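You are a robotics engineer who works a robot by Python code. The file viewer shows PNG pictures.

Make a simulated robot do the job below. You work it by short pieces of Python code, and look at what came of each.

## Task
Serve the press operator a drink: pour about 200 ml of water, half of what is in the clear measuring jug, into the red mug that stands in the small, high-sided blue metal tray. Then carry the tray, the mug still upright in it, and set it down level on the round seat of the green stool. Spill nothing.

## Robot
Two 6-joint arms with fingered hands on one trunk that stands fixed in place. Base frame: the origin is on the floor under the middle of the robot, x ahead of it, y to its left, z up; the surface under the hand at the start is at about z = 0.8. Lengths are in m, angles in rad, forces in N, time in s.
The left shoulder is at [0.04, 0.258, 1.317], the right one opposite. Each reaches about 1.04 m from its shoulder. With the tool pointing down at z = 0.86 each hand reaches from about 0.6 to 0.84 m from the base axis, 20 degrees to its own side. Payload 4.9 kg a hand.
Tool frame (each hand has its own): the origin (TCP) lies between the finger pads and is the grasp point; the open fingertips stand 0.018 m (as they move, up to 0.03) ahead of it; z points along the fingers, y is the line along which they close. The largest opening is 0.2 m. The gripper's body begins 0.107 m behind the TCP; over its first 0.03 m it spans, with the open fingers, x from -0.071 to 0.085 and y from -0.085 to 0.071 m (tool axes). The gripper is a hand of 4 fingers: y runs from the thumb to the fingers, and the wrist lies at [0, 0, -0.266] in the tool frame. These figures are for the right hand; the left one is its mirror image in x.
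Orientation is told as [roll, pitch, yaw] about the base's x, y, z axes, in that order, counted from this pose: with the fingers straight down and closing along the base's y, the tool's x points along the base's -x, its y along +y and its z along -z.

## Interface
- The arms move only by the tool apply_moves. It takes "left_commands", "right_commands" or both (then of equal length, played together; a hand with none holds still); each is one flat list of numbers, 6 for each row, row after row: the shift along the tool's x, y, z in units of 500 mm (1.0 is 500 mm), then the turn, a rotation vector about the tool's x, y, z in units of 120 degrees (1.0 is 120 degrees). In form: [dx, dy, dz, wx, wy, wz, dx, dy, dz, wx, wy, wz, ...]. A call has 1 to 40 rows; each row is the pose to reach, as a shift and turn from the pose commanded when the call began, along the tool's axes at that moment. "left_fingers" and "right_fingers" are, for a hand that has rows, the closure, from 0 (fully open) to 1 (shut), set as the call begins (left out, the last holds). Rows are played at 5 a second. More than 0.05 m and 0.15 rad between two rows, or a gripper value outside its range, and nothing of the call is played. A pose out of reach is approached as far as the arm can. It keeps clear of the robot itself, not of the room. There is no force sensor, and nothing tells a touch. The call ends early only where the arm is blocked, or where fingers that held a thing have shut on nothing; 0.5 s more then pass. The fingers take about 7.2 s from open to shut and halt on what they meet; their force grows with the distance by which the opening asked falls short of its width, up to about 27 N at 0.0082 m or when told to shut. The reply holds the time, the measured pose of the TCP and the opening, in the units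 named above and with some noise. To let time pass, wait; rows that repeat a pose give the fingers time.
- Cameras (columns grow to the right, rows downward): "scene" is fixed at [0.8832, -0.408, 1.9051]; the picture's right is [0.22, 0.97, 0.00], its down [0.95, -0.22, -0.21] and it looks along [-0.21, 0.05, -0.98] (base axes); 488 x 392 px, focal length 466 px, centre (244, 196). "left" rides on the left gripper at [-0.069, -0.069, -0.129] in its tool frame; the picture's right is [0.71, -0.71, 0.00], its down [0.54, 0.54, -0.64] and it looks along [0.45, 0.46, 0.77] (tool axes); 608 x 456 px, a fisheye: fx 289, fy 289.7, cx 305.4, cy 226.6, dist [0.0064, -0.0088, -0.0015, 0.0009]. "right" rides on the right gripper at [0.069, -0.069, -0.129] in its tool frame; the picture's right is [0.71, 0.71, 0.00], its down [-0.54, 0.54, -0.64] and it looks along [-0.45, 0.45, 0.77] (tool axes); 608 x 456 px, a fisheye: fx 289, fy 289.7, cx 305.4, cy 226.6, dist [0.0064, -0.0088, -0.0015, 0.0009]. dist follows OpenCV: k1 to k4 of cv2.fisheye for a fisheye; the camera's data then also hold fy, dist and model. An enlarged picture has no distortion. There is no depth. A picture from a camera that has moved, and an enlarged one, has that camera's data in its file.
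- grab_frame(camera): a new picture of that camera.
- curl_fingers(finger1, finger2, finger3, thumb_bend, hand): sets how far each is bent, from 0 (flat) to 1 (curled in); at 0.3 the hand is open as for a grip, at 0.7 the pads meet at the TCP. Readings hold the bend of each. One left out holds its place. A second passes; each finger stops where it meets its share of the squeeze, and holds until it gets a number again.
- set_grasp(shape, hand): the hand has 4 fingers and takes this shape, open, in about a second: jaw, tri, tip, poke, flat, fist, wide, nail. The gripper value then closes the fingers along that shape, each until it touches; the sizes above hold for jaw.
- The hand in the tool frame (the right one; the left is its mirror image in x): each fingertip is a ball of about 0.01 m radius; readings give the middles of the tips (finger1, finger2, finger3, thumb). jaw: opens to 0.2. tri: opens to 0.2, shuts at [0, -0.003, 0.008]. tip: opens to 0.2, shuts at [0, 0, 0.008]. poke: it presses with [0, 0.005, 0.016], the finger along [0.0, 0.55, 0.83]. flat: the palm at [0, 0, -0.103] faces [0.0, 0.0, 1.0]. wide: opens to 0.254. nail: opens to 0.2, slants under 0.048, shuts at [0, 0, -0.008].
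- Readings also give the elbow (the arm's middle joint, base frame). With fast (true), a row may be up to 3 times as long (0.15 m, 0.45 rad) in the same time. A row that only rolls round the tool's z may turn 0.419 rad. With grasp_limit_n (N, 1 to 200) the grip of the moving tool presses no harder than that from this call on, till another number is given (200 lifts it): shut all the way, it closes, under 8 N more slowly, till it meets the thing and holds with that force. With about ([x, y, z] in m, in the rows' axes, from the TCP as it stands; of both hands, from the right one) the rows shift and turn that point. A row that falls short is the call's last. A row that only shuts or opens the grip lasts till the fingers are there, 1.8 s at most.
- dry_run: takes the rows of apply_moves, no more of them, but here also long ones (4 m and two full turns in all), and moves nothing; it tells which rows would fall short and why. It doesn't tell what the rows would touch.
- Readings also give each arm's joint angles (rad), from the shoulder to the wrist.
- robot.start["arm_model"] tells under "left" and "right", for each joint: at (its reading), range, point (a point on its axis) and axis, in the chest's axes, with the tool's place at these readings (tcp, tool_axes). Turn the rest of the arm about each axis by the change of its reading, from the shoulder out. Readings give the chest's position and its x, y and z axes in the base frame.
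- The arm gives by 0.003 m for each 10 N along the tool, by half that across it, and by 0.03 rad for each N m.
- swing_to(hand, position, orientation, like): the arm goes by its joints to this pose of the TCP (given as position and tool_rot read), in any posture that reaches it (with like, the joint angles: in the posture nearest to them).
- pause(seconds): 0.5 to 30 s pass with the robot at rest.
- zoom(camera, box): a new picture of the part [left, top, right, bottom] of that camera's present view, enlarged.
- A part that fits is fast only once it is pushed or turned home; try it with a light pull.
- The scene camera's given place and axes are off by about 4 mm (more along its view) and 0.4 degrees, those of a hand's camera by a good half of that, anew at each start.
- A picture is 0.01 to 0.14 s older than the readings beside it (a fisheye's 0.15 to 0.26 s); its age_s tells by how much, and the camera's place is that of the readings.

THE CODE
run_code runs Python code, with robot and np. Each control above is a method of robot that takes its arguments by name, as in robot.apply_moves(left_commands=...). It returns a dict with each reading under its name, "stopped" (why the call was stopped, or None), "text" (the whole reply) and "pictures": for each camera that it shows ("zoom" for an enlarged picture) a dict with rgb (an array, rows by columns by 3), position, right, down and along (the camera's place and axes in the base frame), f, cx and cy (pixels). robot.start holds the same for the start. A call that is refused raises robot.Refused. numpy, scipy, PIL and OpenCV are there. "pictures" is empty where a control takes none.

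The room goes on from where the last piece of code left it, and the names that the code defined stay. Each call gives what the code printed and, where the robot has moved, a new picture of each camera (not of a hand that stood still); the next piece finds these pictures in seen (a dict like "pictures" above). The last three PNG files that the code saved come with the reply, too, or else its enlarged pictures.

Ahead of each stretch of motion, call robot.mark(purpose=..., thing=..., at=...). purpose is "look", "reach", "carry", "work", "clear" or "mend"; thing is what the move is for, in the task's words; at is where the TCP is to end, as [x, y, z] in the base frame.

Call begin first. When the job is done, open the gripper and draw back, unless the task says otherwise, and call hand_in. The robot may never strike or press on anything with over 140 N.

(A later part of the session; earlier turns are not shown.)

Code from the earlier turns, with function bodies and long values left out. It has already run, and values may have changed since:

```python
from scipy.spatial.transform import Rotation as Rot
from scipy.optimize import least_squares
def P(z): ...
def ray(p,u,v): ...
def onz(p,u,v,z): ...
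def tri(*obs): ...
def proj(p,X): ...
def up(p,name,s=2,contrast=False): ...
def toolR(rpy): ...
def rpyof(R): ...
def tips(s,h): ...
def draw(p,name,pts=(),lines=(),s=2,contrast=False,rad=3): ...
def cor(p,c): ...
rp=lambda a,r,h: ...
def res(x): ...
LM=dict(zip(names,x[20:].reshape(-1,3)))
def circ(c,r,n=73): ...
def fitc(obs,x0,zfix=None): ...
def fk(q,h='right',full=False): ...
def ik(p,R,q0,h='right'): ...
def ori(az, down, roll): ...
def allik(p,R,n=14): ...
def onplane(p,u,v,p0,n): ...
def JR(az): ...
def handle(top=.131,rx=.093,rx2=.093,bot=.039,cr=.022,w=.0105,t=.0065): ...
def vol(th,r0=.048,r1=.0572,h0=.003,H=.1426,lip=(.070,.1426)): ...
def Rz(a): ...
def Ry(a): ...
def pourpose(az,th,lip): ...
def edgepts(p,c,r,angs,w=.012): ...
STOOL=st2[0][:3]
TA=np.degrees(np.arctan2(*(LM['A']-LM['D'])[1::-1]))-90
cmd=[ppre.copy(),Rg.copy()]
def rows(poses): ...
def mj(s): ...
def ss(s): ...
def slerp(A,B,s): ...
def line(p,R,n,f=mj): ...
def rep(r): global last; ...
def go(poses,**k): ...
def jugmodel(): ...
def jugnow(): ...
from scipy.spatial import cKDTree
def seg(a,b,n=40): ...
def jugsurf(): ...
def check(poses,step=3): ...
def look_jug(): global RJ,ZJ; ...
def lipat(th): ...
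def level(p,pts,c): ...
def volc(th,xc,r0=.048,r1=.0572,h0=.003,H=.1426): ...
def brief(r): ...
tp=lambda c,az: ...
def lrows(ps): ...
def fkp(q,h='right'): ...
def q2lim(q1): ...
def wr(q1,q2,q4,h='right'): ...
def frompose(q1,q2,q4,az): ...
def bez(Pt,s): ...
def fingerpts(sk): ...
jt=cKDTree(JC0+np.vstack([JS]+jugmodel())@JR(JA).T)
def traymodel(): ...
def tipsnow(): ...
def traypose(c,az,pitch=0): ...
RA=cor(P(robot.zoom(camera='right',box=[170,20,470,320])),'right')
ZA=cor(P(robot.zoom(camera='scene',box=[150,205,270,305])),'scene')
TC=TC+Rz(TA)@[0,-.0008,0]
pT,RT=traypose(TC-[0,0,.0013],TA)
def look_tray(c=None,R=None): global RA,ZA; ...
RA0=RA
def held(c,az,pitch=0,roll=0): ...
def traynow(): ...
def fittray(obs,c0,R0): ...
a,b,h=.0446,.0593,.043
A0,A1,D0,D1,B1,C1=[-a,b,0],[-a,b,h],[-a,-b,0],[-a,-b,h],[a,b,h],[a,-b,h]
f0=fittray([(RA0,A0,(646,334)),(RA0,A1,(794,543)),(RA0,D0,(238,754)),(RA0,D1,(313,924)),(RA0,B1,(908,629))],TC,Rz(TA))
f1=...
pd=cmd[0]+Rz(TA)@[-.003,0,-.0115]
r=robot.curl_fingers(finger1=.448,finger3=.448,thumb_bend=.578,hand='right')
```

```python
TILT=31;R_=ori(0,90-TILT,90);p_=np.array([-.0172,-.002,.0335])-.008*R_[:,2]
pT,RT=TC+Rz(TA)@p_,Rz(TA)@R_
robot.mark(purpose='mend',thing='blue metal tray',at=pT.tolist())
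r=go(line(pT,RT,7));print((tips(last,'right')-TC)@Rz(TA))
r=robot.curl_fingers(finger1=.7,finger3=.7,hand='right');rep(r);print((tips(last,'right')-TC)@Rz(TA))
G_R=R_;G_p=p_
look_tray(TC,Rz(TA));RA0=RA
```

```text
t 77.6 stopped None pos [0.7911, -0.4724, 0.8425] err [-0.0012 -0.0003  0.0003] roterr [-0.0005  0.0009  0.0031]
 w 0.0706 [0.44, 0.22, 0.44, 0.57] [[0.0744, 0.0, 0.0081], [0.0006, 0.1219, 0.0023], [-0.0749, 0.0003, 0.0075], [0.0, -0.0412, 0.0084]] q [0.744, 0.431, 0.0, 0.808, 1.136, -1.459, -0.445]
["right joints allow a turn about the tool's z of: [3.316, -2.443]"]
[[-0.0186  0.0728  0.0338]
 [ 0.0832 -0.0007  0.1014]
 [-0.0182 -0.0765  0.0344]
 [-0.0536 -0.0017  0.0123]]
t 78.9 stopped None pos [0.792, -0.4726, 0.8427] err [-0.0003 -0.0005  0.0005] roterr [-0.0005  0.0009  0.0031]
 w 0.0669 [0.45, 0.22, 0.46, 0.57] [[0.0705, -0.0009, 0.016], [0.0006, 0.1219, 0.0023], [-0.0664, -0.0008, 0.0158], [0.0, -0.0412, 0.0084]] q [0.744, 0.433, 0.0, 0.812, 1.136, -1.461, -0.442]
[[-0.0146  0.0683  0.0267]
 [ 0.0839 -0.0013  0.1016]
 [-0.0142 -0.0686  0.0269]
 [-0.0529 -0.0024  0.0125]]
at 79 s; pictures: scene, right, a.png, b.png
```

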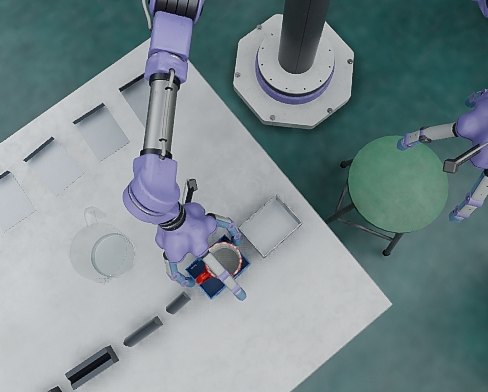

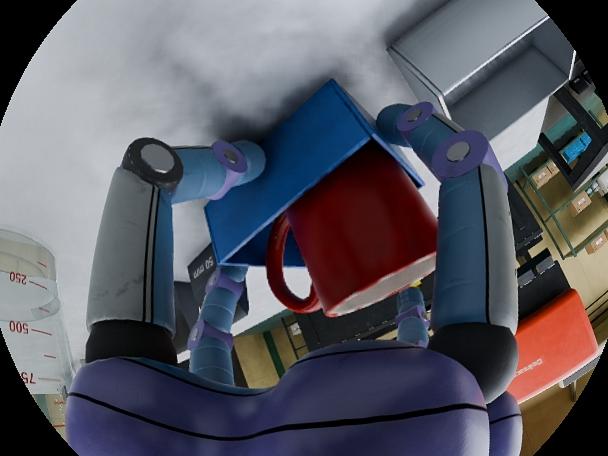

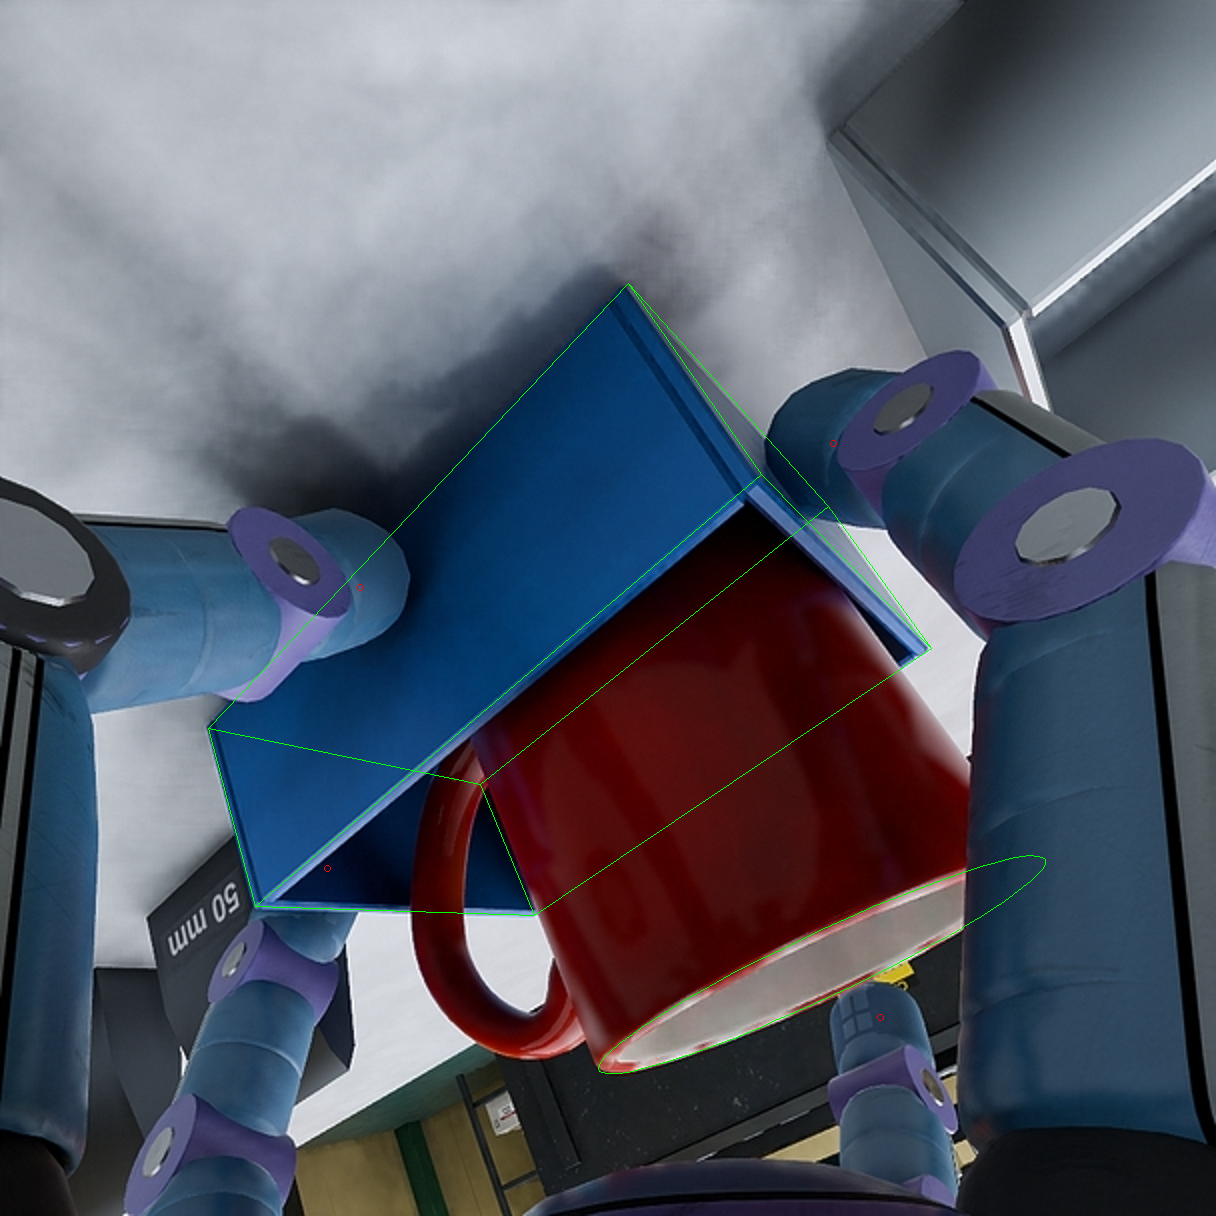

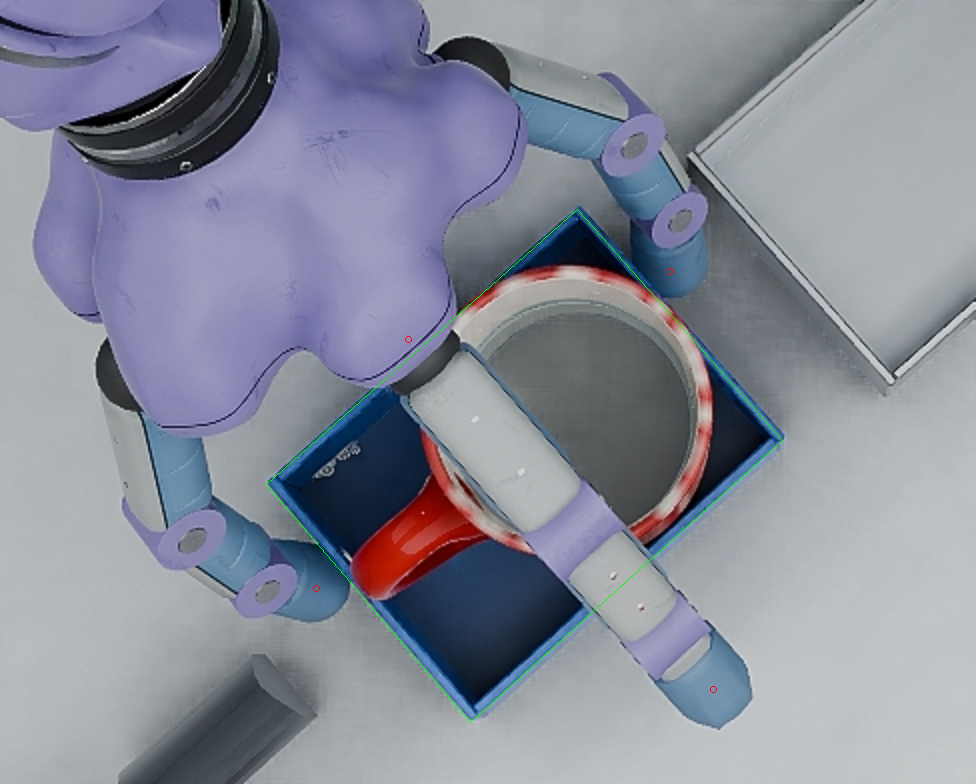

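```python
r=robot.curl_fingers(finger1=.7,finger3=.7,thumb_bend=.596,hand='right');rep(r);print((tips(last,'right')-TC)@Rz(TA))
RA0=cor(P(robot.zoom(camera='right',box=[170,40,470,340])),'right');draw(RA0,'0.png',lines=[TC+h@Rz(TA).T for h in traymodel()])
robot.mark(purpose='carry',thing='blue metal tray with the mug',at=held([.60,.04,.454],56)[0].tolist())
r=go(line(pT+[0,0,.010],RT,6))
look_tray(*traynow())
```

```text
t 79.9 stopped None pos [0.7916, -0.4718, 0.8411] err [-0.0007  0.0003 -0.0011] roterr [-0.0024  0.0022  0.0031]
 w 0.0643 [0.45, 0.22, 0.47, 0.59] [[0.0683, 0.0011, 0.0156], [0.0006, 0.1219, 0.0023], [-0.0647, 0.002, 0.0159], [0.0003, -0.0359, 0.0081]] q [0.744, 0.431, 0.0, 0.81, 1.133, -1.459, -0.443]
[[-0.0131  0.067   0.0264]
 [ 0.0841 -0.0004  0.0998]
 [-0.0117 -0.066   0.0267]
 [-0.0485 -0.0012  0.0139]]
t 81.3 stopped None pos [0.7919, -0.4722, 0.8527] err [-0.0004 -0.0001  0.0005] roterr [-0.0005  0.0009  0.0031]
 w 0.0635 [0.45, 0.22, 0.47, 0.59] [[0.0683, 0.0011, 0.0156], [0.0006, 0.1219, 0.0023], [-0.065, 0.0008, 0.0163], [0.0002, -0.0351, 0.006]] q [0.744, 0.435, 0.0, 0.833, 1.141, -1.485, -0.419]
["right joints allow a turn about the tool's z of: [3.316, -2.443]"]
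at 81 s; pictures: scene, right, 0.png, a.png, b.png
```

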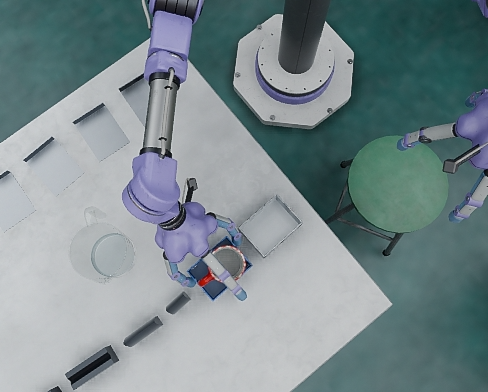

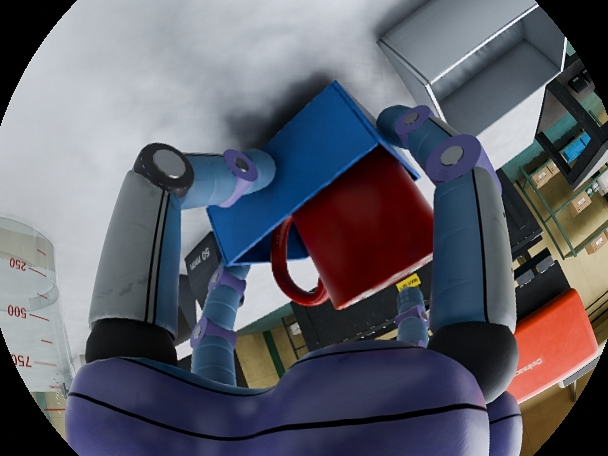

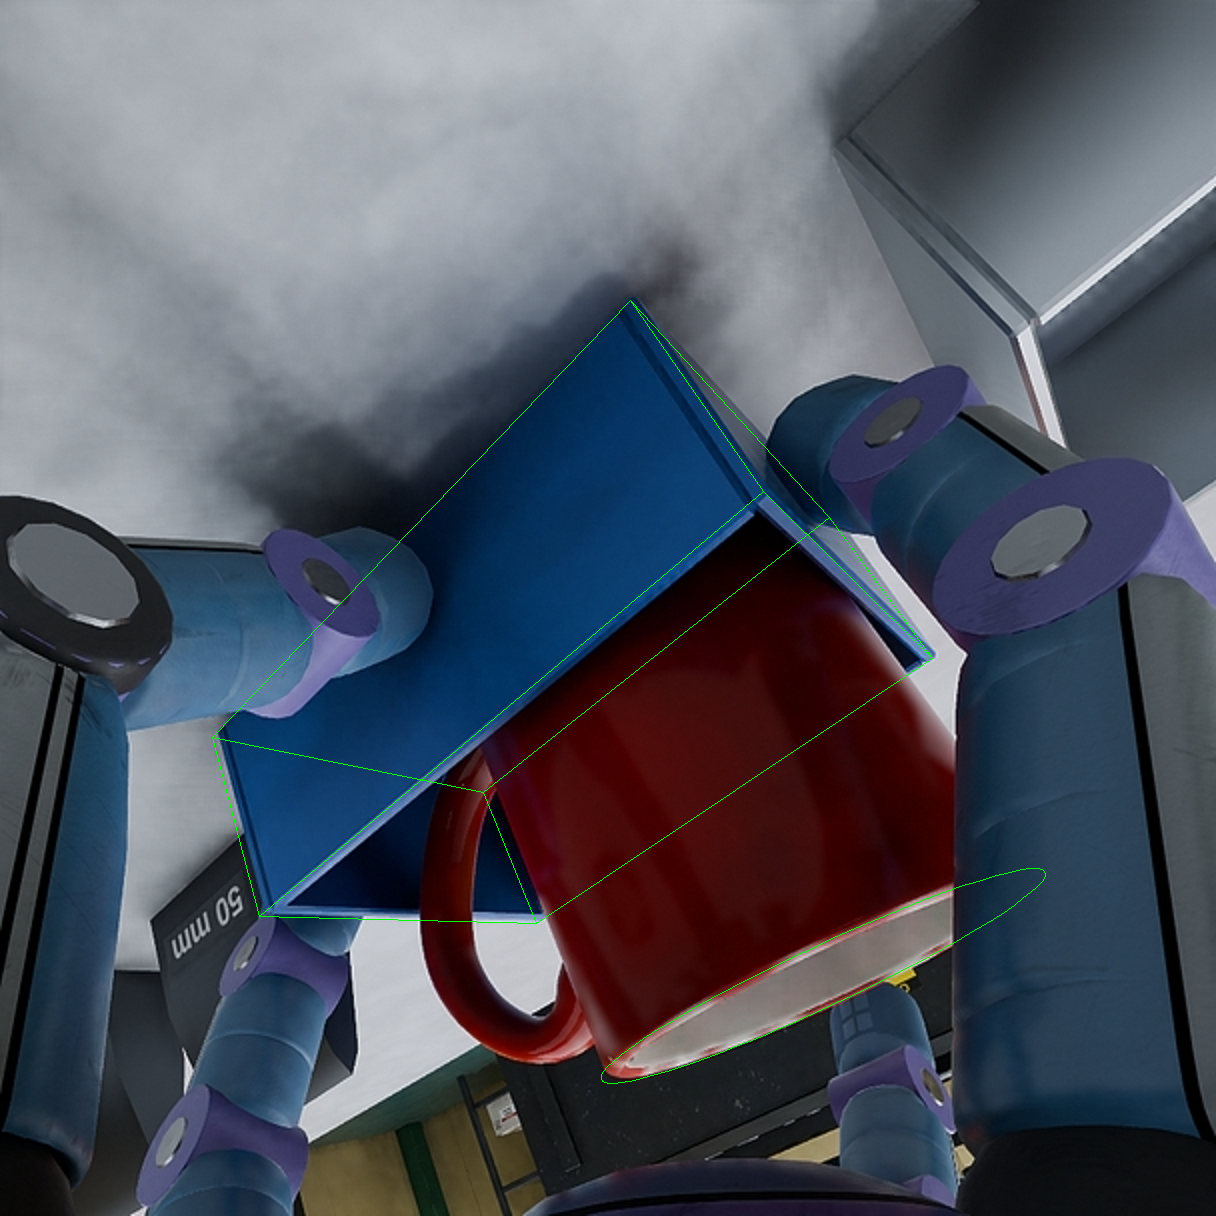

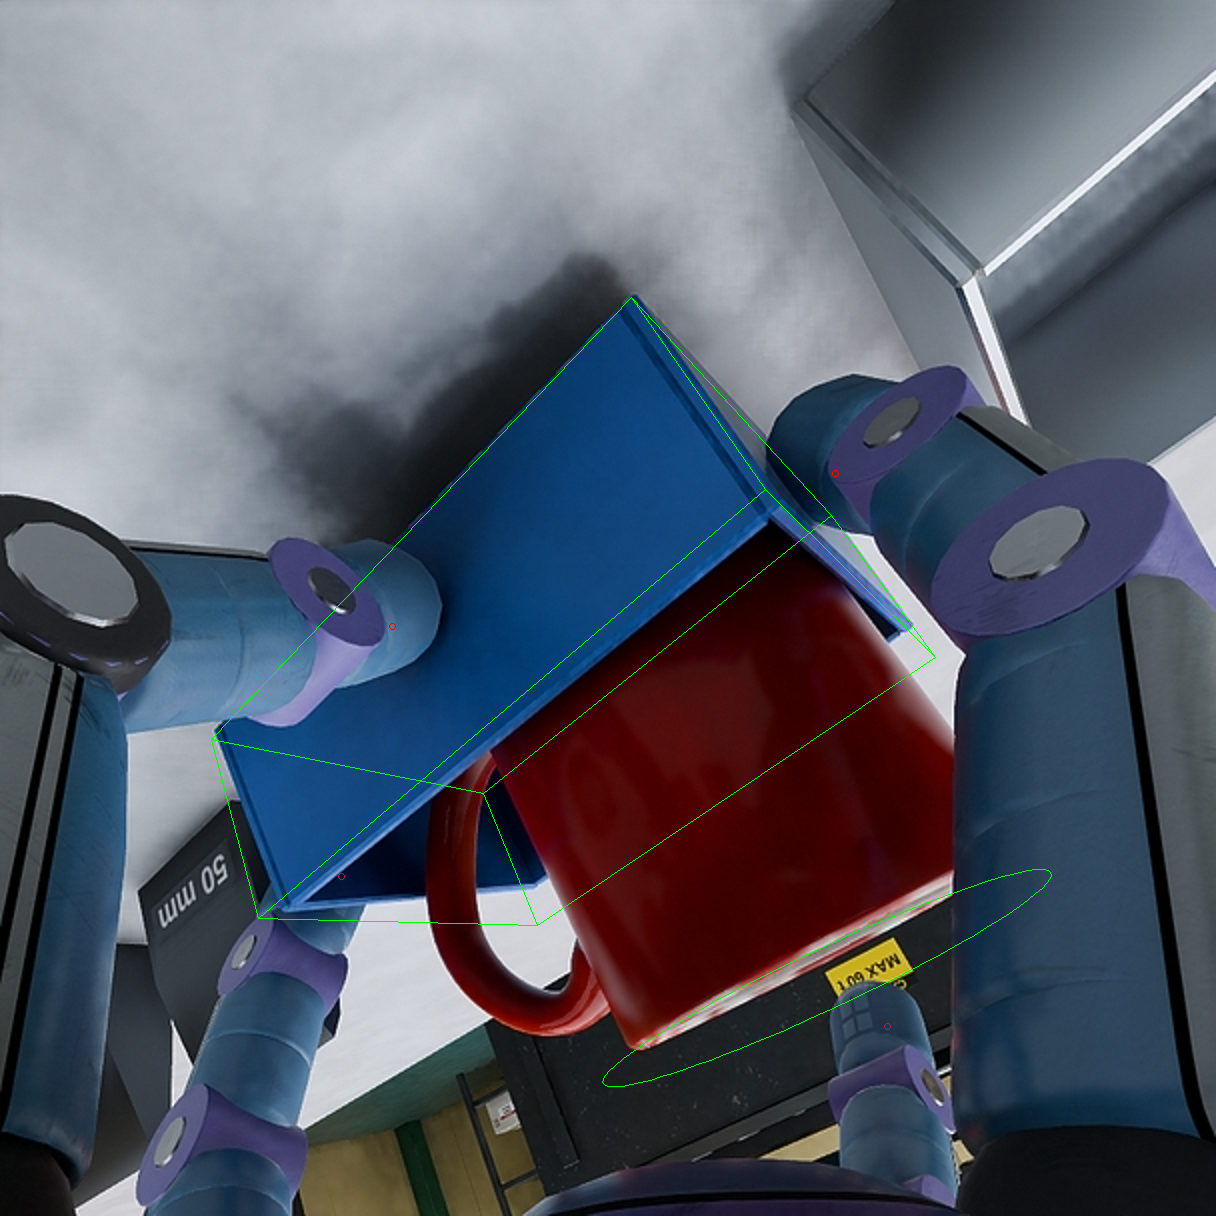

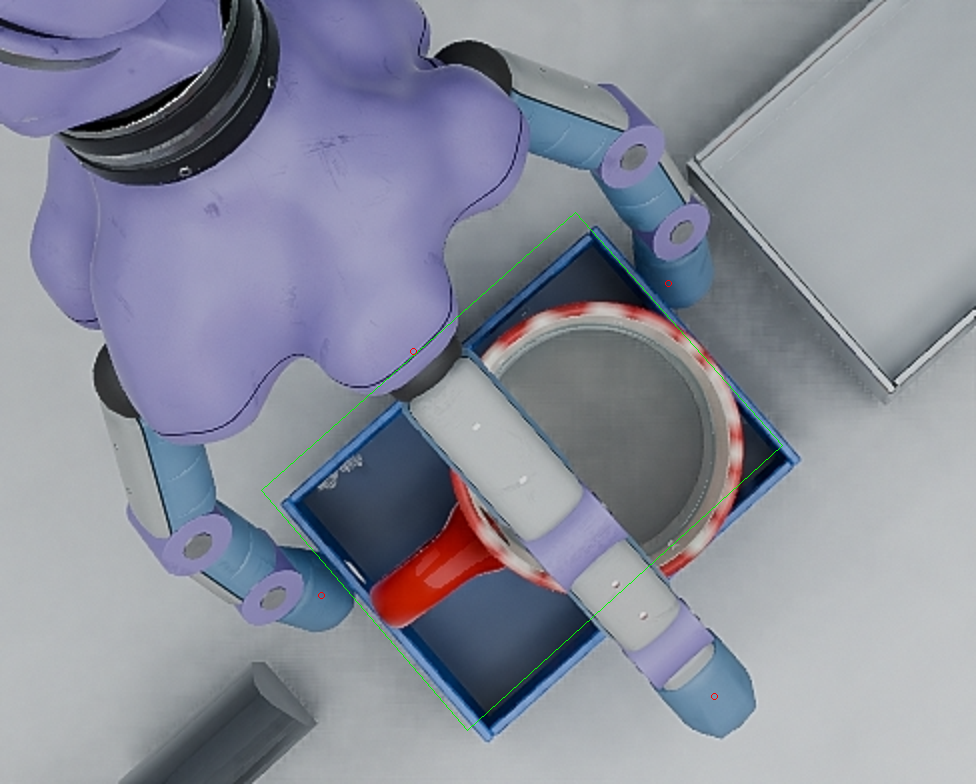

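```python
f0=fittray([(RA0,A0,(636,297)),(RA0,A1,(770,497)),(RA0,D0,(221,733)),(RA0,D1,(270,913)),(RA0,B1,(935,654))],TC,Rz(TA));print(f0[2:])
f1=fittray([(RA,A0,(636,294)),(RA,A1,(783,507)),(RA,D0,(216,730)),(RA,D1,(284,910)),(RA,B1,(913,626)),(RA,C1,(538,885)),(ZA,A1,(595,226)),(ZA,D1,(281,504)),(ZA,B1,(801,461)),(ZA,C1,(488,742))],TC,Rz(TA));print(f1[2:])
for X in (A0,D0,[a,b,0],[a,-b,0]): print(f1[0]+f1[1]@X)
print((tips(last,'right')-f1[0])@f1[1])
T1=cor(P(robot.zoom(camera='right',box=[350,80,450,180])),'right');up(T1,'a.png',1)
T2=cor(P(robot.zoom(camera='right',box=[200,115,300,215])),'right');up(T2,'b.png',1)
```

```text
(array([ 0.0006,  0.0014, -0.0009]), array([0.7412, 1.1422, 0.7036]), np.float64(2.3099764693426437))
(array([0.0007, 0.0011, 0.0037]), array([0.7613, 7.    , 0.1535]), np.float64(3.989152167422162))
[ 0.7427 -0.4284  0.8118]
[ 0.8002 -0.5321  0.8102]
[ 0.82   -0.3854  0.8009]
[ 0.8776 -0.4891  0.7993]
[[-0.0176  0.0658  0.0316]
 [ 0.0695 -0.0007  0.1172]
 [-0.0174 -0.0675  0.0326]
 [-0.052  -0.0024  0.0178]]
at 81 s; pictures: a.png, b.png
```

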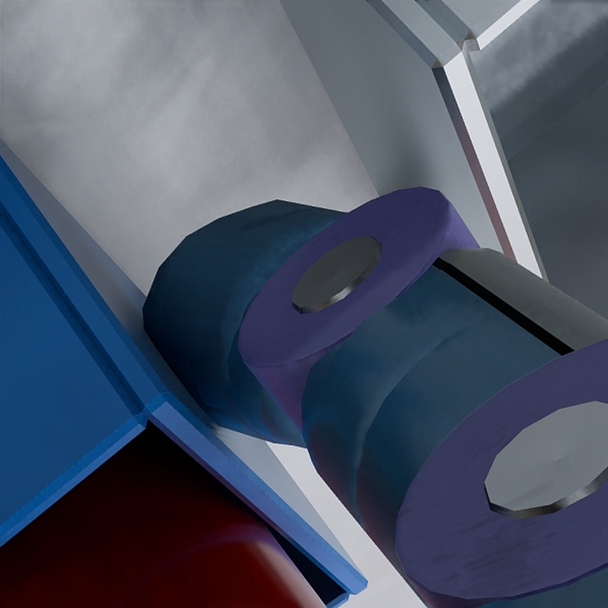

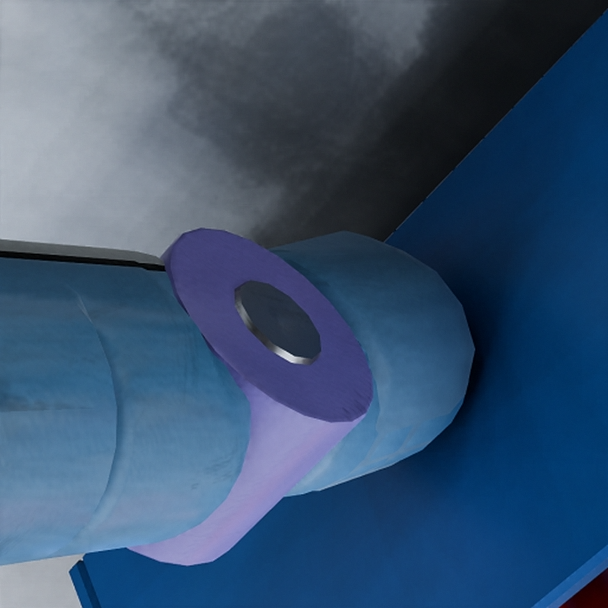

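```python
def grip4(sx=.226,sy=.177,cx=-.028,cy=-.032,h0=.020):
    z=np.array([sx,sy,-1.]);z/=np.linalg.norm(z)
    R0=ori(0,90,90);ax=np.cross(R0[:,2],z);R=Rot.from_rotvec(ax/np.linalg.norm(ax)*np.arcsin(np.linalg.norm(ax))).as_matrix()@R0
    return np.array([cx,cy,h0])-.008*R[:,2],R
G4p,G4R=grip4()
DIRS=np.array([[1,0,0],[0,1,0],[-1,0,0],[0,-1,0.]]);WN=np.array([[0,1,0],[1,0,0],[0,-1,0],[-1,0,0.]]);WD=np.array([b,a,b,a])+.0073
def contact_rho(p,R): return np.array([(WD[i]-(p+.008*R[:,2])@WN[i])/((R@DIRS[i])@WN[i]) for i in range(4)])
rho=contact_rho(G4p,G4R);print(rho,[G4p+G4R@(DIRS[i]*rho[i]+[0,0,.008]) for i in range(4)],'wrist',G4p-.2657*G4R[:,2])
def skel(r_):
    k=[.01,.04,.063,.085,.11,.138]
    return [(.057,-.109),(np.interp(r_,k,[.058,.076,.086,.0915,.0915,.10]),np.interp(r_,k,[-.049,-.052,-.056,-.06,-.06,-.067])),(np.interp(r_,k,[.032,.058,.078,.093,.105,.123]),np.interp(r_,k,[-.015,-.016,-.018,-.021,-.023,-.036])),(r_,np.interp(r_,[.11,.138],[.008,-.008]))]
mugpts=np.vstack([circ([.0012,.0171,z],.0397) for z in np.linspace(.04,.0964,15)]+[np.array([[-.003+s,-.0226-.037*np.sin(t),.055+.035*np.cos(t)] for t in np.linspace(0,np.pi,25)]) for s in(-.007,0,.007)]);mt=cKDTree(mugpts)
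X=G4p+fingerpts([skel(v) for v in rho])@G4R.T;print('mug clearance',(mt.query(X)[0].reshape(4,-1).min(1)-.012))
G3p,G3R=G_p.copy(),G_R.copy()
def held4(c,az,pitch=0):
    B=Rz(az);return np.array(c)+B@G4p,B@G4R
def box(c): return np.vstack([seg(np.r_[c[i][:2],z],np.r_[c[(i+1)%4][:2],z],30) for i in range(4) for z in(.81,.825,.846)])
gt=cKDTree(box([LM[n] for n in('g1','g2','g3','g4')]))
for c,az in (([.735,-.468,.8018],12),([.725,-.47,.8018],18),([.715,-.475,.8018],20),([.70,-.48,.8018],24)):
    p,R=held4(c,az);X=p+fingerpts([skel(v+.008) for v in rho])@R.T
    tb=box(list(np.array(c)+np.array([A0,D0,[a,-b,0],[a,b,0]])@Rz(az).T))
    print(c,az,ik(p,R,last['right_joint angles']),'grey',gt.query(X)[0].min()-.011,gt.query(tb)[0].min(),'jug',jt.query(X)[0].min()-.011)
def frompose4(q1,q2,q4,az):
    p,R=held4([0,0,0],az);return wr(q1,q2,q4)-(p-.2657*R[:,2])
TN=np.array([.715,-.475,.8018]);AZ=20
W0=[held4(TN,AZ),held4(TN+[0,0,.07],AZ),held4([.72,-.1,.872],AZ)]
for q4 in (.22,.27,.32):
    Q1=np.arange(.35,.7,.001);q1=Q1[np.argmin([abs(frompose4(v,q2lim(v)+.002,q4,AZ)[2]-.453) for v in Q1])];q2=q2lim(q1)+.002
    cs=[frompose4(q1+d,q2+.25*d,q4+1.2*d,AZ) for d in (.2,.15,.1,.05,.02,0)]
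    W=W0+[held4(c,AZ) for c in cs];com=cs[-1]+Rz(AZ)@[.001,.009,0]
    print(q4,cs[0],cs[-1],np.linalg.norm((com-STOOL)[:2]).round(3),np.degrees(np.arctan2(*(STOOL-com)[1::-1])).round(),brief(robot.dry_run(right_commands=rows(W))))
```

```text
[0.1001 0.0819 0.0351 0.0245] [array([-0.0299,  0.0666,  0.037 ]), array([ 0.0519, -0.0335,  0.0378]), array([-0.0273, -0.0666,  0.014 ]), array([-0.0519, -0.0315,  0.0147])] wrist [-0.0875 -0.0786  0.2831]
mug clearance [0.0032 0.02   0.0177 0.0291]
[0.735, -0.468, 0.8018] 12 (array([ 0.7493,  0.4729,  0.    ,  0.8158,  1.1787, -1.8347,  0.0507]), np.float64(4.654639758505402e-15)) grey 0.03134929143536233 0.011767240668409732 jug 0.031120179650105242
[0.725, -0.47, 0.8018] 18 (array([ 0.7662,  0.4809,  0.    ,  0.7829,  1.2016, -1.8611, -0.057 ]), np.float64(1.5512555504088914e-11)) grey 0.049300828872184385 0.008621908249546952 jug 0.02813732891382133
[0.715, -0.475, 0.8018] 20 (array([ 0.7481,  0.4968,  0.    ,  0.8033,  1.232 , -1.8832, -0.0815]), np.float64(2.9236580422070275e-13)) grey 0.06315235162728436 0.00879627342124874 jug 0.023680512513527898
[0.7, -0.48, 0.8018] 24 (array([ 0.7277,  0.5161,  0.    ,  0.8245,  1.2742, -1.9188, -0.1338]), np.float64(6.338596077534834e-13)) grey 0.08408466071734691 0.02175218114081522 jug 0.020173613143304712
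0.22 [ 0.7344 -0.0164  0.6355] [0.5734 0.0257 0.4531] 0.132 52.0 ["right hand would fall short: row 9 (row 9: the arm would meet the robot's body; short by 0.006 m and 0.0 rad; another posture of the arm reaches the last pose)"]
0.27 [ 0.7332 -0.0235  0.637 ] [0.5747 0.0191 0.4531] 0.136 54.0 ["right hand would fall short: row 9 (row 9: the arm would meet the robot's body; short by 0.005 m and 0.0 rad; another posture of the arm reaches the last pose)"]
0.32 [ 0.7312 -0.0308  0.6381] [0.575  0.0122 0.4529] 0.142 56.0 ['every row is in reach']
at 81 s; pictures: scene
```

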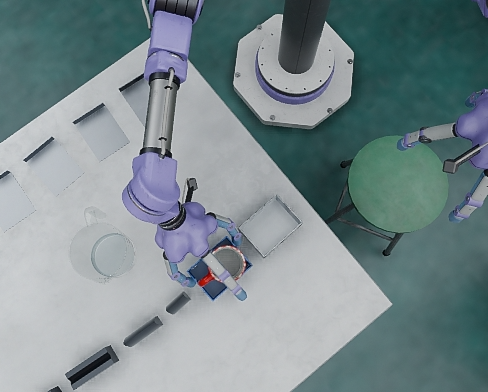

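```python
TN=np.array([.706,-.478,.8018]);AZ=22
cS=TC+Rz(TA)@[.003,.001,0]
G_p=Rz(TA).T@(cmd[0]-[0,0,.007]-cS);G_R=G3R
N=20;path=[]
for i in range(1,N+1):
    u=i/N;s=mj((u-.05)/.95);c=bez([cS,cS+Rz(TA)@[-.06,-.002,0],TN],s);c[2]=.8018+.007-.005*ss(u/.25)-.0025*ss((u-.8)/.2)
    az=TA+(AZ-TA)*ss((s-.2)/.8);path.append(held(c,az))
    tb=box(list(c+np.array([A0,D0,[a,-b,0],[a,b,0]])@Rz(az).T));X=path[-1][0]+fingerpts([skel(v) for v in(.068,.122,.065,.035)])@path[-1][1].T
    if i%2==0: print(c,round(az),gt.query(tb)[0].min().round(3),(gt.query(X)[0].min()-.011).round(3),(jt.query(X)[0].min()-.011).round(3))
robot.mark(purpose='mend',thing='blue metal tray',at=path[-1][0].tolist())
r=go(path)
look_tray(TN,Rz(AZ))
```

```text
[ 0.812  -0.4578  0.807 ] 29 0.032 0.011 0.075
[ 0.809  -0.4596  0.8043] 29 0.032 0.01 0.073
[ 0.8    -0.4644  0.8038] 29 0.032 0.01 0.066
[ 0.7847 -0.4711  0.8038] 29 0.031 0.016 0.056
[ 0.7651 -0.4771  0.8038] 27 0.027 0.027 0.044
[ 0.7443 -0.4803  0.8038] 25 0.022 0.039 0.038
[ 0.7261 -0.4805  0.8038] 23 0.016 0.051 0.039
[ 0.7132 -0.4792  0.8038] 22 0.012 0.061 0.043
[ 0.7071 -0.4782  0.8025] 22 0.014 0.066 0.046
[ 0.706  -0.478   0.8013] 22 0.014 0.067 0.047
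t 85.5 stopped None pos [0.6846, -0.4907, 0.8461] err [ 0.     -0.0008  0.0014] roterr [-0.0004 -0.0044  0.0028]
 w 0.0651 [0.45, 0.22, 0.47, 0.58] [[0.0702, -0.0004, 0.016], [0.0006, 0.1219, 0.0023], [-0.0649, -0.0001, 0.016], [0.0003, -0.0386, 0.0081]] q [0.316, 0.627, 0.0, 1.372, 1.293, -1.482, -0.099]
["right joints allow a turn about the tool's z of: [2.967, -2.793]"]
at 86 s; pictures: scene, right, a.png, b.png
```

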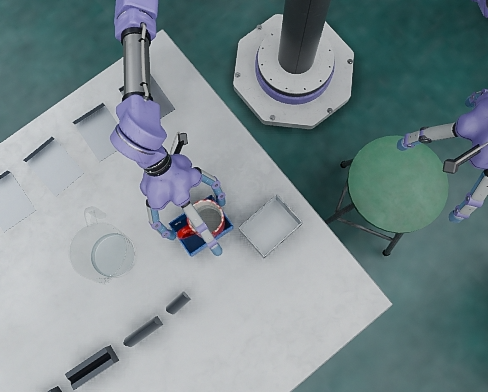

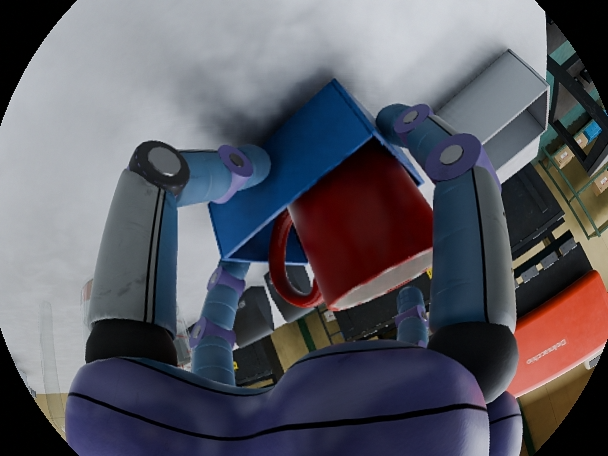

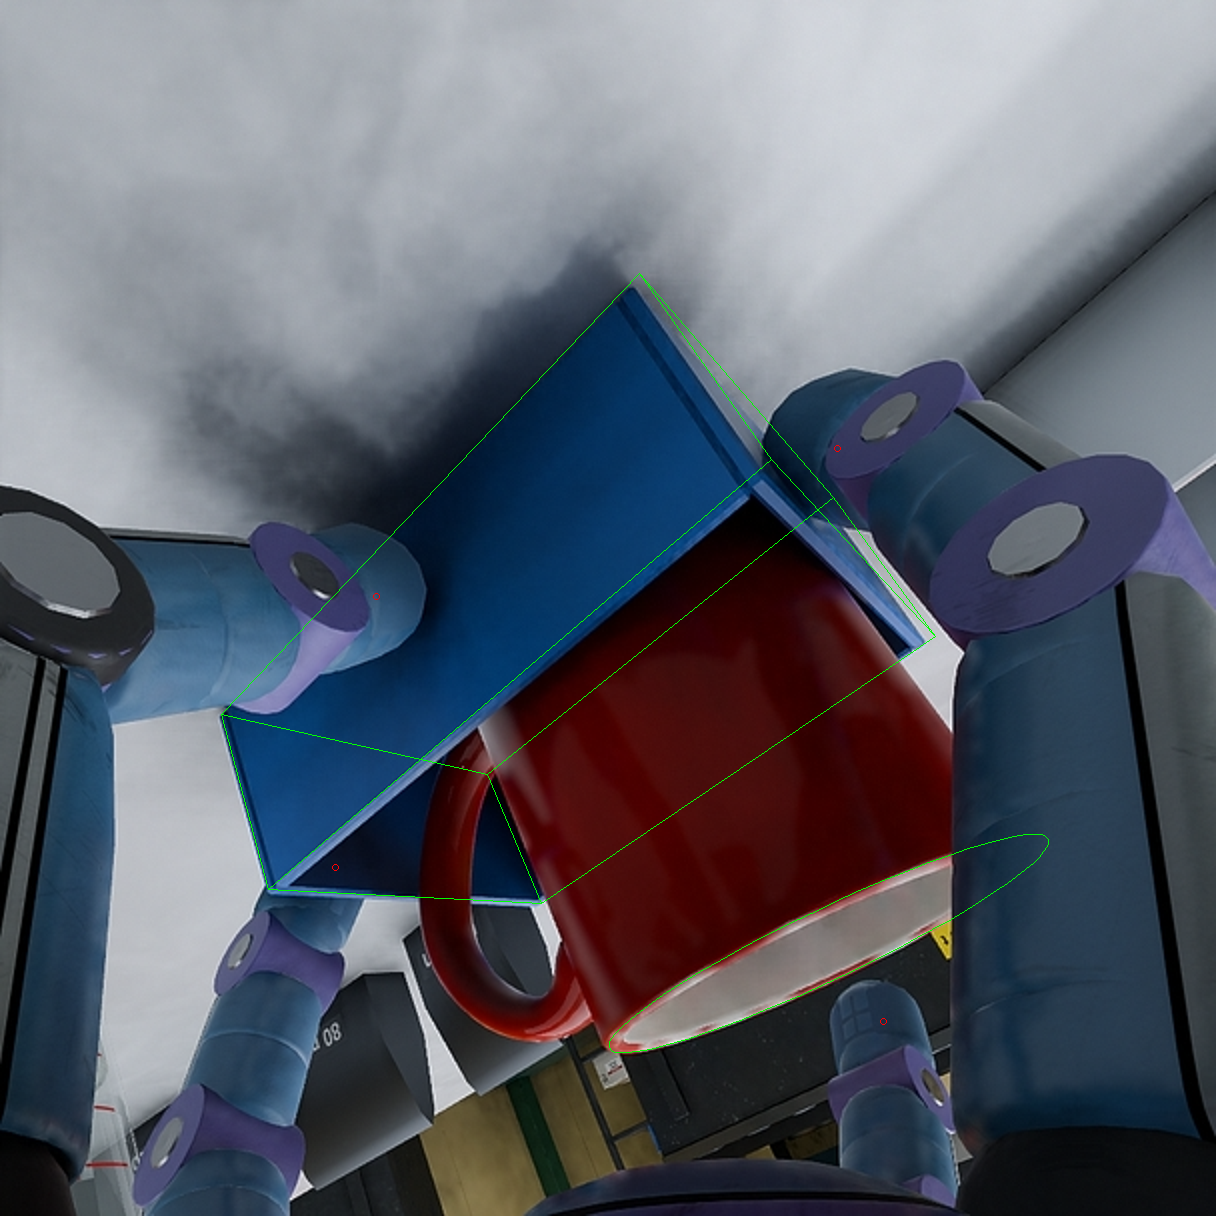

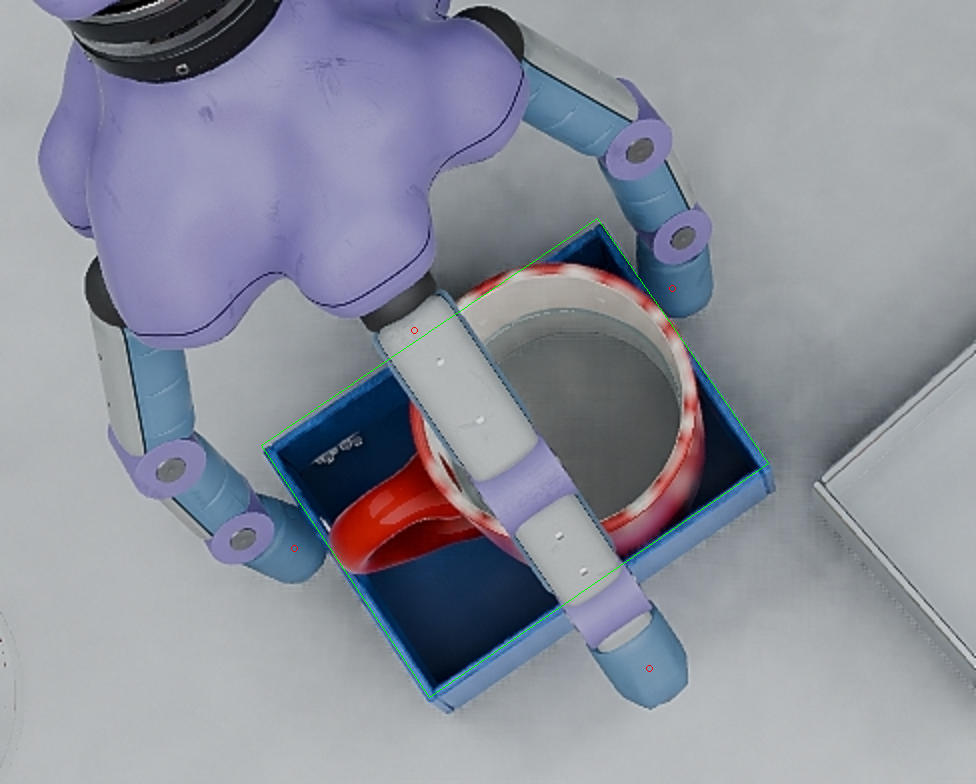

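```python
TN=TN+Rz(AZ)@[.0005,-.0008,0];AZ=21.4
p4,R4=held4(TN,AZ)
robot.mark(purpose='reach',thing='blue metal tray',at=p4.tolist())
r=robot.curl_fingers(finger1=.30,finger2=.33,finger3=.445,thumb_bend=.575,hand='right');rep(r)
path=line(p4+[0,0,.010],R4,9)
for p,R in path:
    X=(p+fingerpts([skel(v) for v in(.11,.1025,.074,.042)])@R.T-TN)@Rz(AZ);print((mt.query(X)[0].reshape(4,-1).min(1)-.012),X[17::18].round(3).ravel())
r=go(path)
look_tray(TN,Rz(AZ))
```

```text
t 86.8 stopped None pos [0.6847, -0.4889, 0.8443] err [ 0.0001  0.001  -0.0004] roterr [ 0.0006 -0.004   0.0048]
 w 0.1022 [0.3, 0.33, 0.43, 0.57] [[0.1092, 0.0002, 0.0083], [0.0005, 0.1021, 0.008], [-0.0768, -0.0004, 0.0085], [-0.0007, -0.0418, 0.0076]] q [0.316, 0.625, 0.0, 1.37, 1.293, -1.48, -0.103]
[0.0384 0.0087 0.0111 0.0216] [-0.022  0.107  0.036  0.067 -0.002  0.088 -0.02  -0.077  0.036 -0.057 -0.003  0.014]
[0.0362 0.0092 0.0132 0.0223] [-0.023  0.105  0.037  0.068 -0.004  0.086 -0.02  -0.079  0.035 -0.058 -0.005  0.015]
[0.0317 0.011  0.0176 0.024 ] [-0.024  0.101  0.039  0.069 -0.009  0.081 -0.021 -0.083  0.032 -0.06  -0.009  0.015]
[0.0258 0.013  0.0239 0.0266] [-0.026  0.096  0.041  0.07  -0.015  0.075 -0.022 -0.088  0.029 -0.062 -0.014  0.017]
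[0.0183 0.0169 0.0309 0.0299] [-0.027  0.089  0.044  0.071 -0.022  0.067 -0.023 -0.094  0.025 -0.065 -0.02   0.018]
[0.0119 0.0218 0.0373 0.0333] [-0.029  0.083  0.046  0.072 -0.028  0.06  -0.025 -0.099  0.021 -0.067 -0.025  0.019]
[0.0077 0.0258 0.0418 0.0359] [-0.03   0.079  0.048  0.072 -0.032  0.055 -0.026 -0.103  0.019 -0.068 -0.029  0.02 ]
[0.0054 0.0279 0.044  0.0371] [-0.03   0.077  0.049  0.072 -0.034  0.053 -0.027 -0.105  0.018 -0.069 -0.031  0.021]
[0.005  0.0283 0.0444 0.0374] [-0.03   0.076  0.049  0.072 -0.034  0.052 -0.027 -0.105  0.017 -0.069 -0.031  0.021]
t 88.9 stopped None pos [0.6912, -0.5207, 0.8395] err [-0.     -0.0002  0.    ] roterr [ 0.0051 -0.0019 -0.0025]
 w 0.1021 [0.3, 0.33, 0.44, 0.57] [[0.1091, 0.0001, 0.0086], [0.0005, 0.1021, 0.008], [-0.0745, -0.0006, 0.0083], [0.0002, -0.0423, 0.0078]] q [0.728, 0.517, 0.0, 0.852, 1.281, -1.93, -0.066]
["right joints allow a turn about the tool's z of: [2.967, -2.793]"]
at 89 s; pictures: scene, right, a.png, b.png
```

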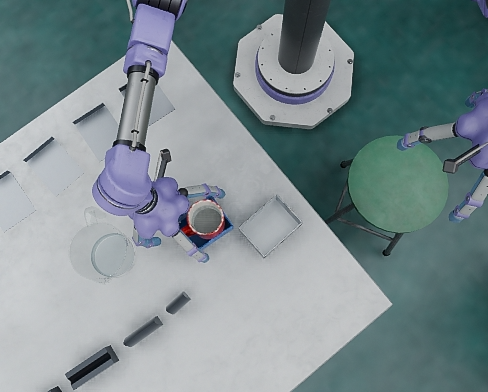

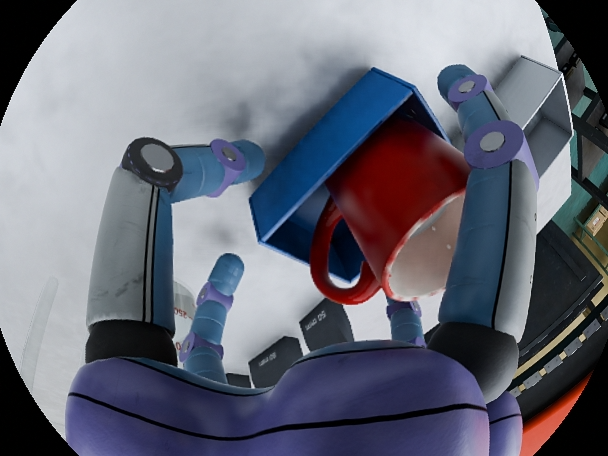

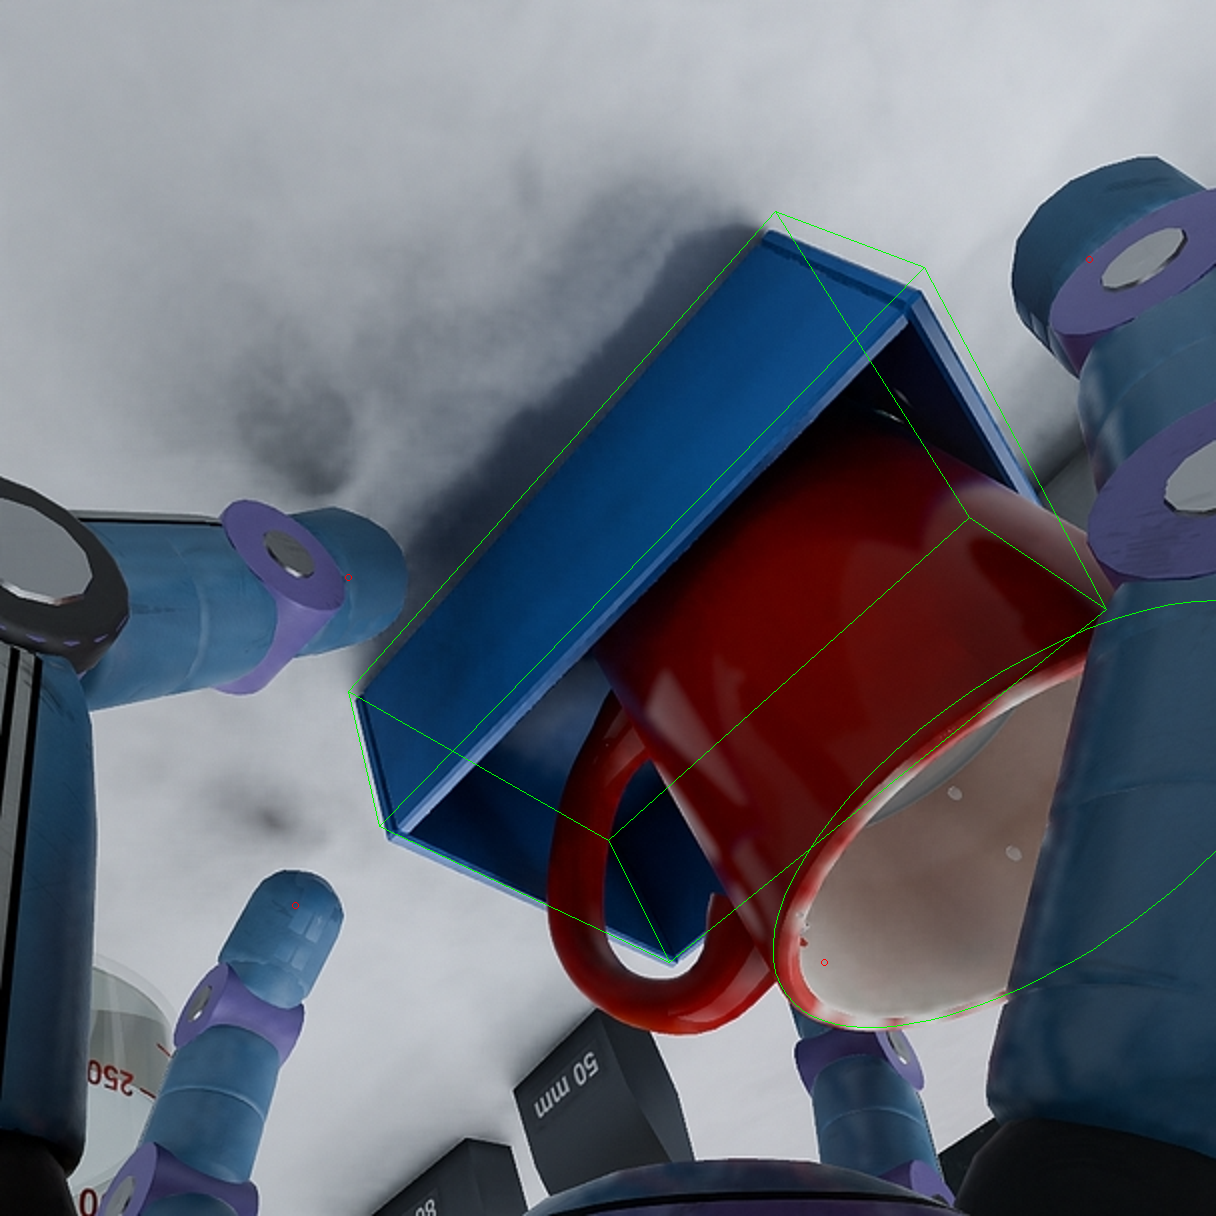

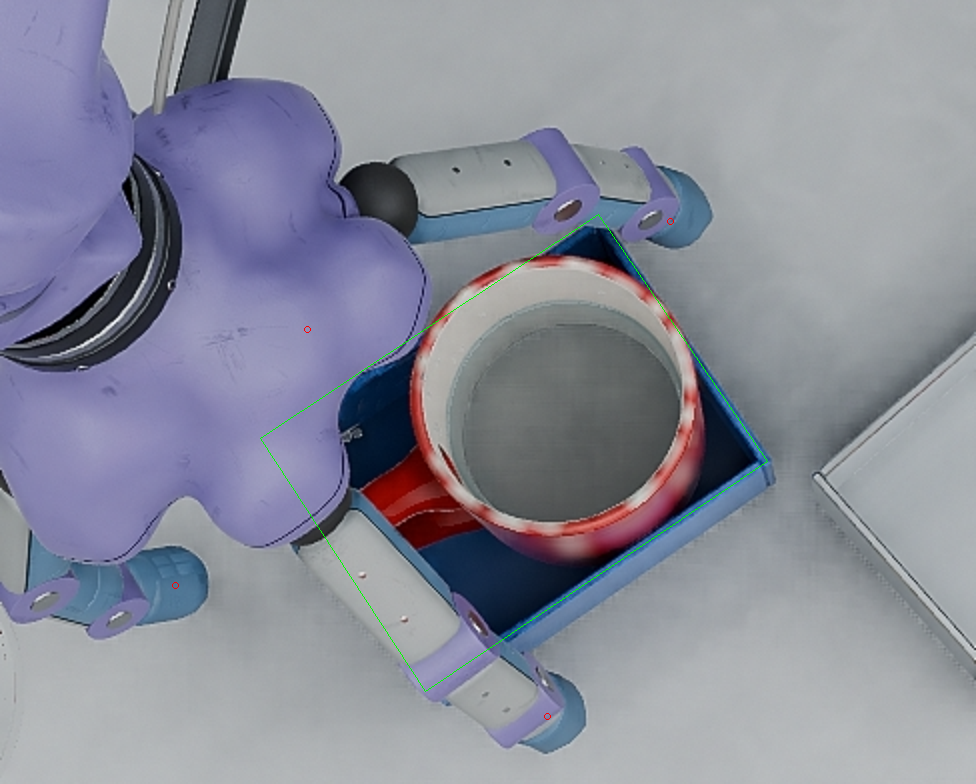

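```python
f2=fittray([(RA,A0,(768,229)),(RA,A1,(923,291)),(RA,D0,(354,701)),(RA,D1,(387,840)),(RA,C1,(676,966)),(ZA,A1,(598,221)),(ZA,B1,(773,461))],TN,Rz(AZ));print(f2[2:])
TN=TN+Rz(AZ)@(f2[2]*[1,1,.5]);AZ+=f2[3][2];print(TN,AZ)
G4p,G4R=grip4(h0=.0192)
p4,R4=held4(TN,AZ)
r=robot.curl_fingers(finger1=.32,finger2=.39,finger3=.575,thumb_bend=.62,hand='right');rep(r)
r=go(line(p4,R4,6));print((tips(last,'right')-TN)@Rz(AZ))
look_tray(TN,Rz(AZ))
```

```text
(array([ 0.0021, -0.001 , -0.    ]), array([0.2284, 0.5806, 0.9988]), np.float64(5.456973682240061))
[ 0.7091 -0.4787  0.8018] 22.39882259877352
t 90.1 stopped None pos [0.6911, -0.5209, 0.8396] err [-0.0001 -0.0004  0.0001] roterr [ 0.0033 -0.0026 -0.0025]
 w 0.0938 [0.32, 0.39, 0.56, 0.62] [[0.1044, -0.0001, 0.0078], [0.0006, 0.088, 0.0076], [-0.0441, -0.0002, 0.0078], [-0.0001, -0.0296, 0.0079]] q [0.726, 0.517, 0.0, 0.855, 1.279, -1.93, -0.065]
t 91.4 stopped None pos [0.695, -0.521, 0.8298] err [ 0.0007 -0.0001  0.0011] roterr [ 0.0008  0.0007 -0.0012]
 w 0.0942 [0.32, 0.39, 0.57, 0.62] [[0.1049, 0.0001, 0.008], [0.0006, 0.088, 0.0076], [-0.0426, 0.0002, 0.0076], [-0.0001, -0.0296, 0.0079]] q [0.75, 0.506, 0.0, 0.792, 1.248, -1.895, -0.124]
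["right joints allow a turn about the tool's z of: [3.142, -2.793]"]
[[-0.0291  0.071   0.0383]
 [ 0.0584 -0.0336  0.0399]
 [-0.0265 -0.0744  0.0135]
 [-0.0563 -0.0319  0.014 ]]
at 91 s; pictures: scene, right, a.png, b.png
```

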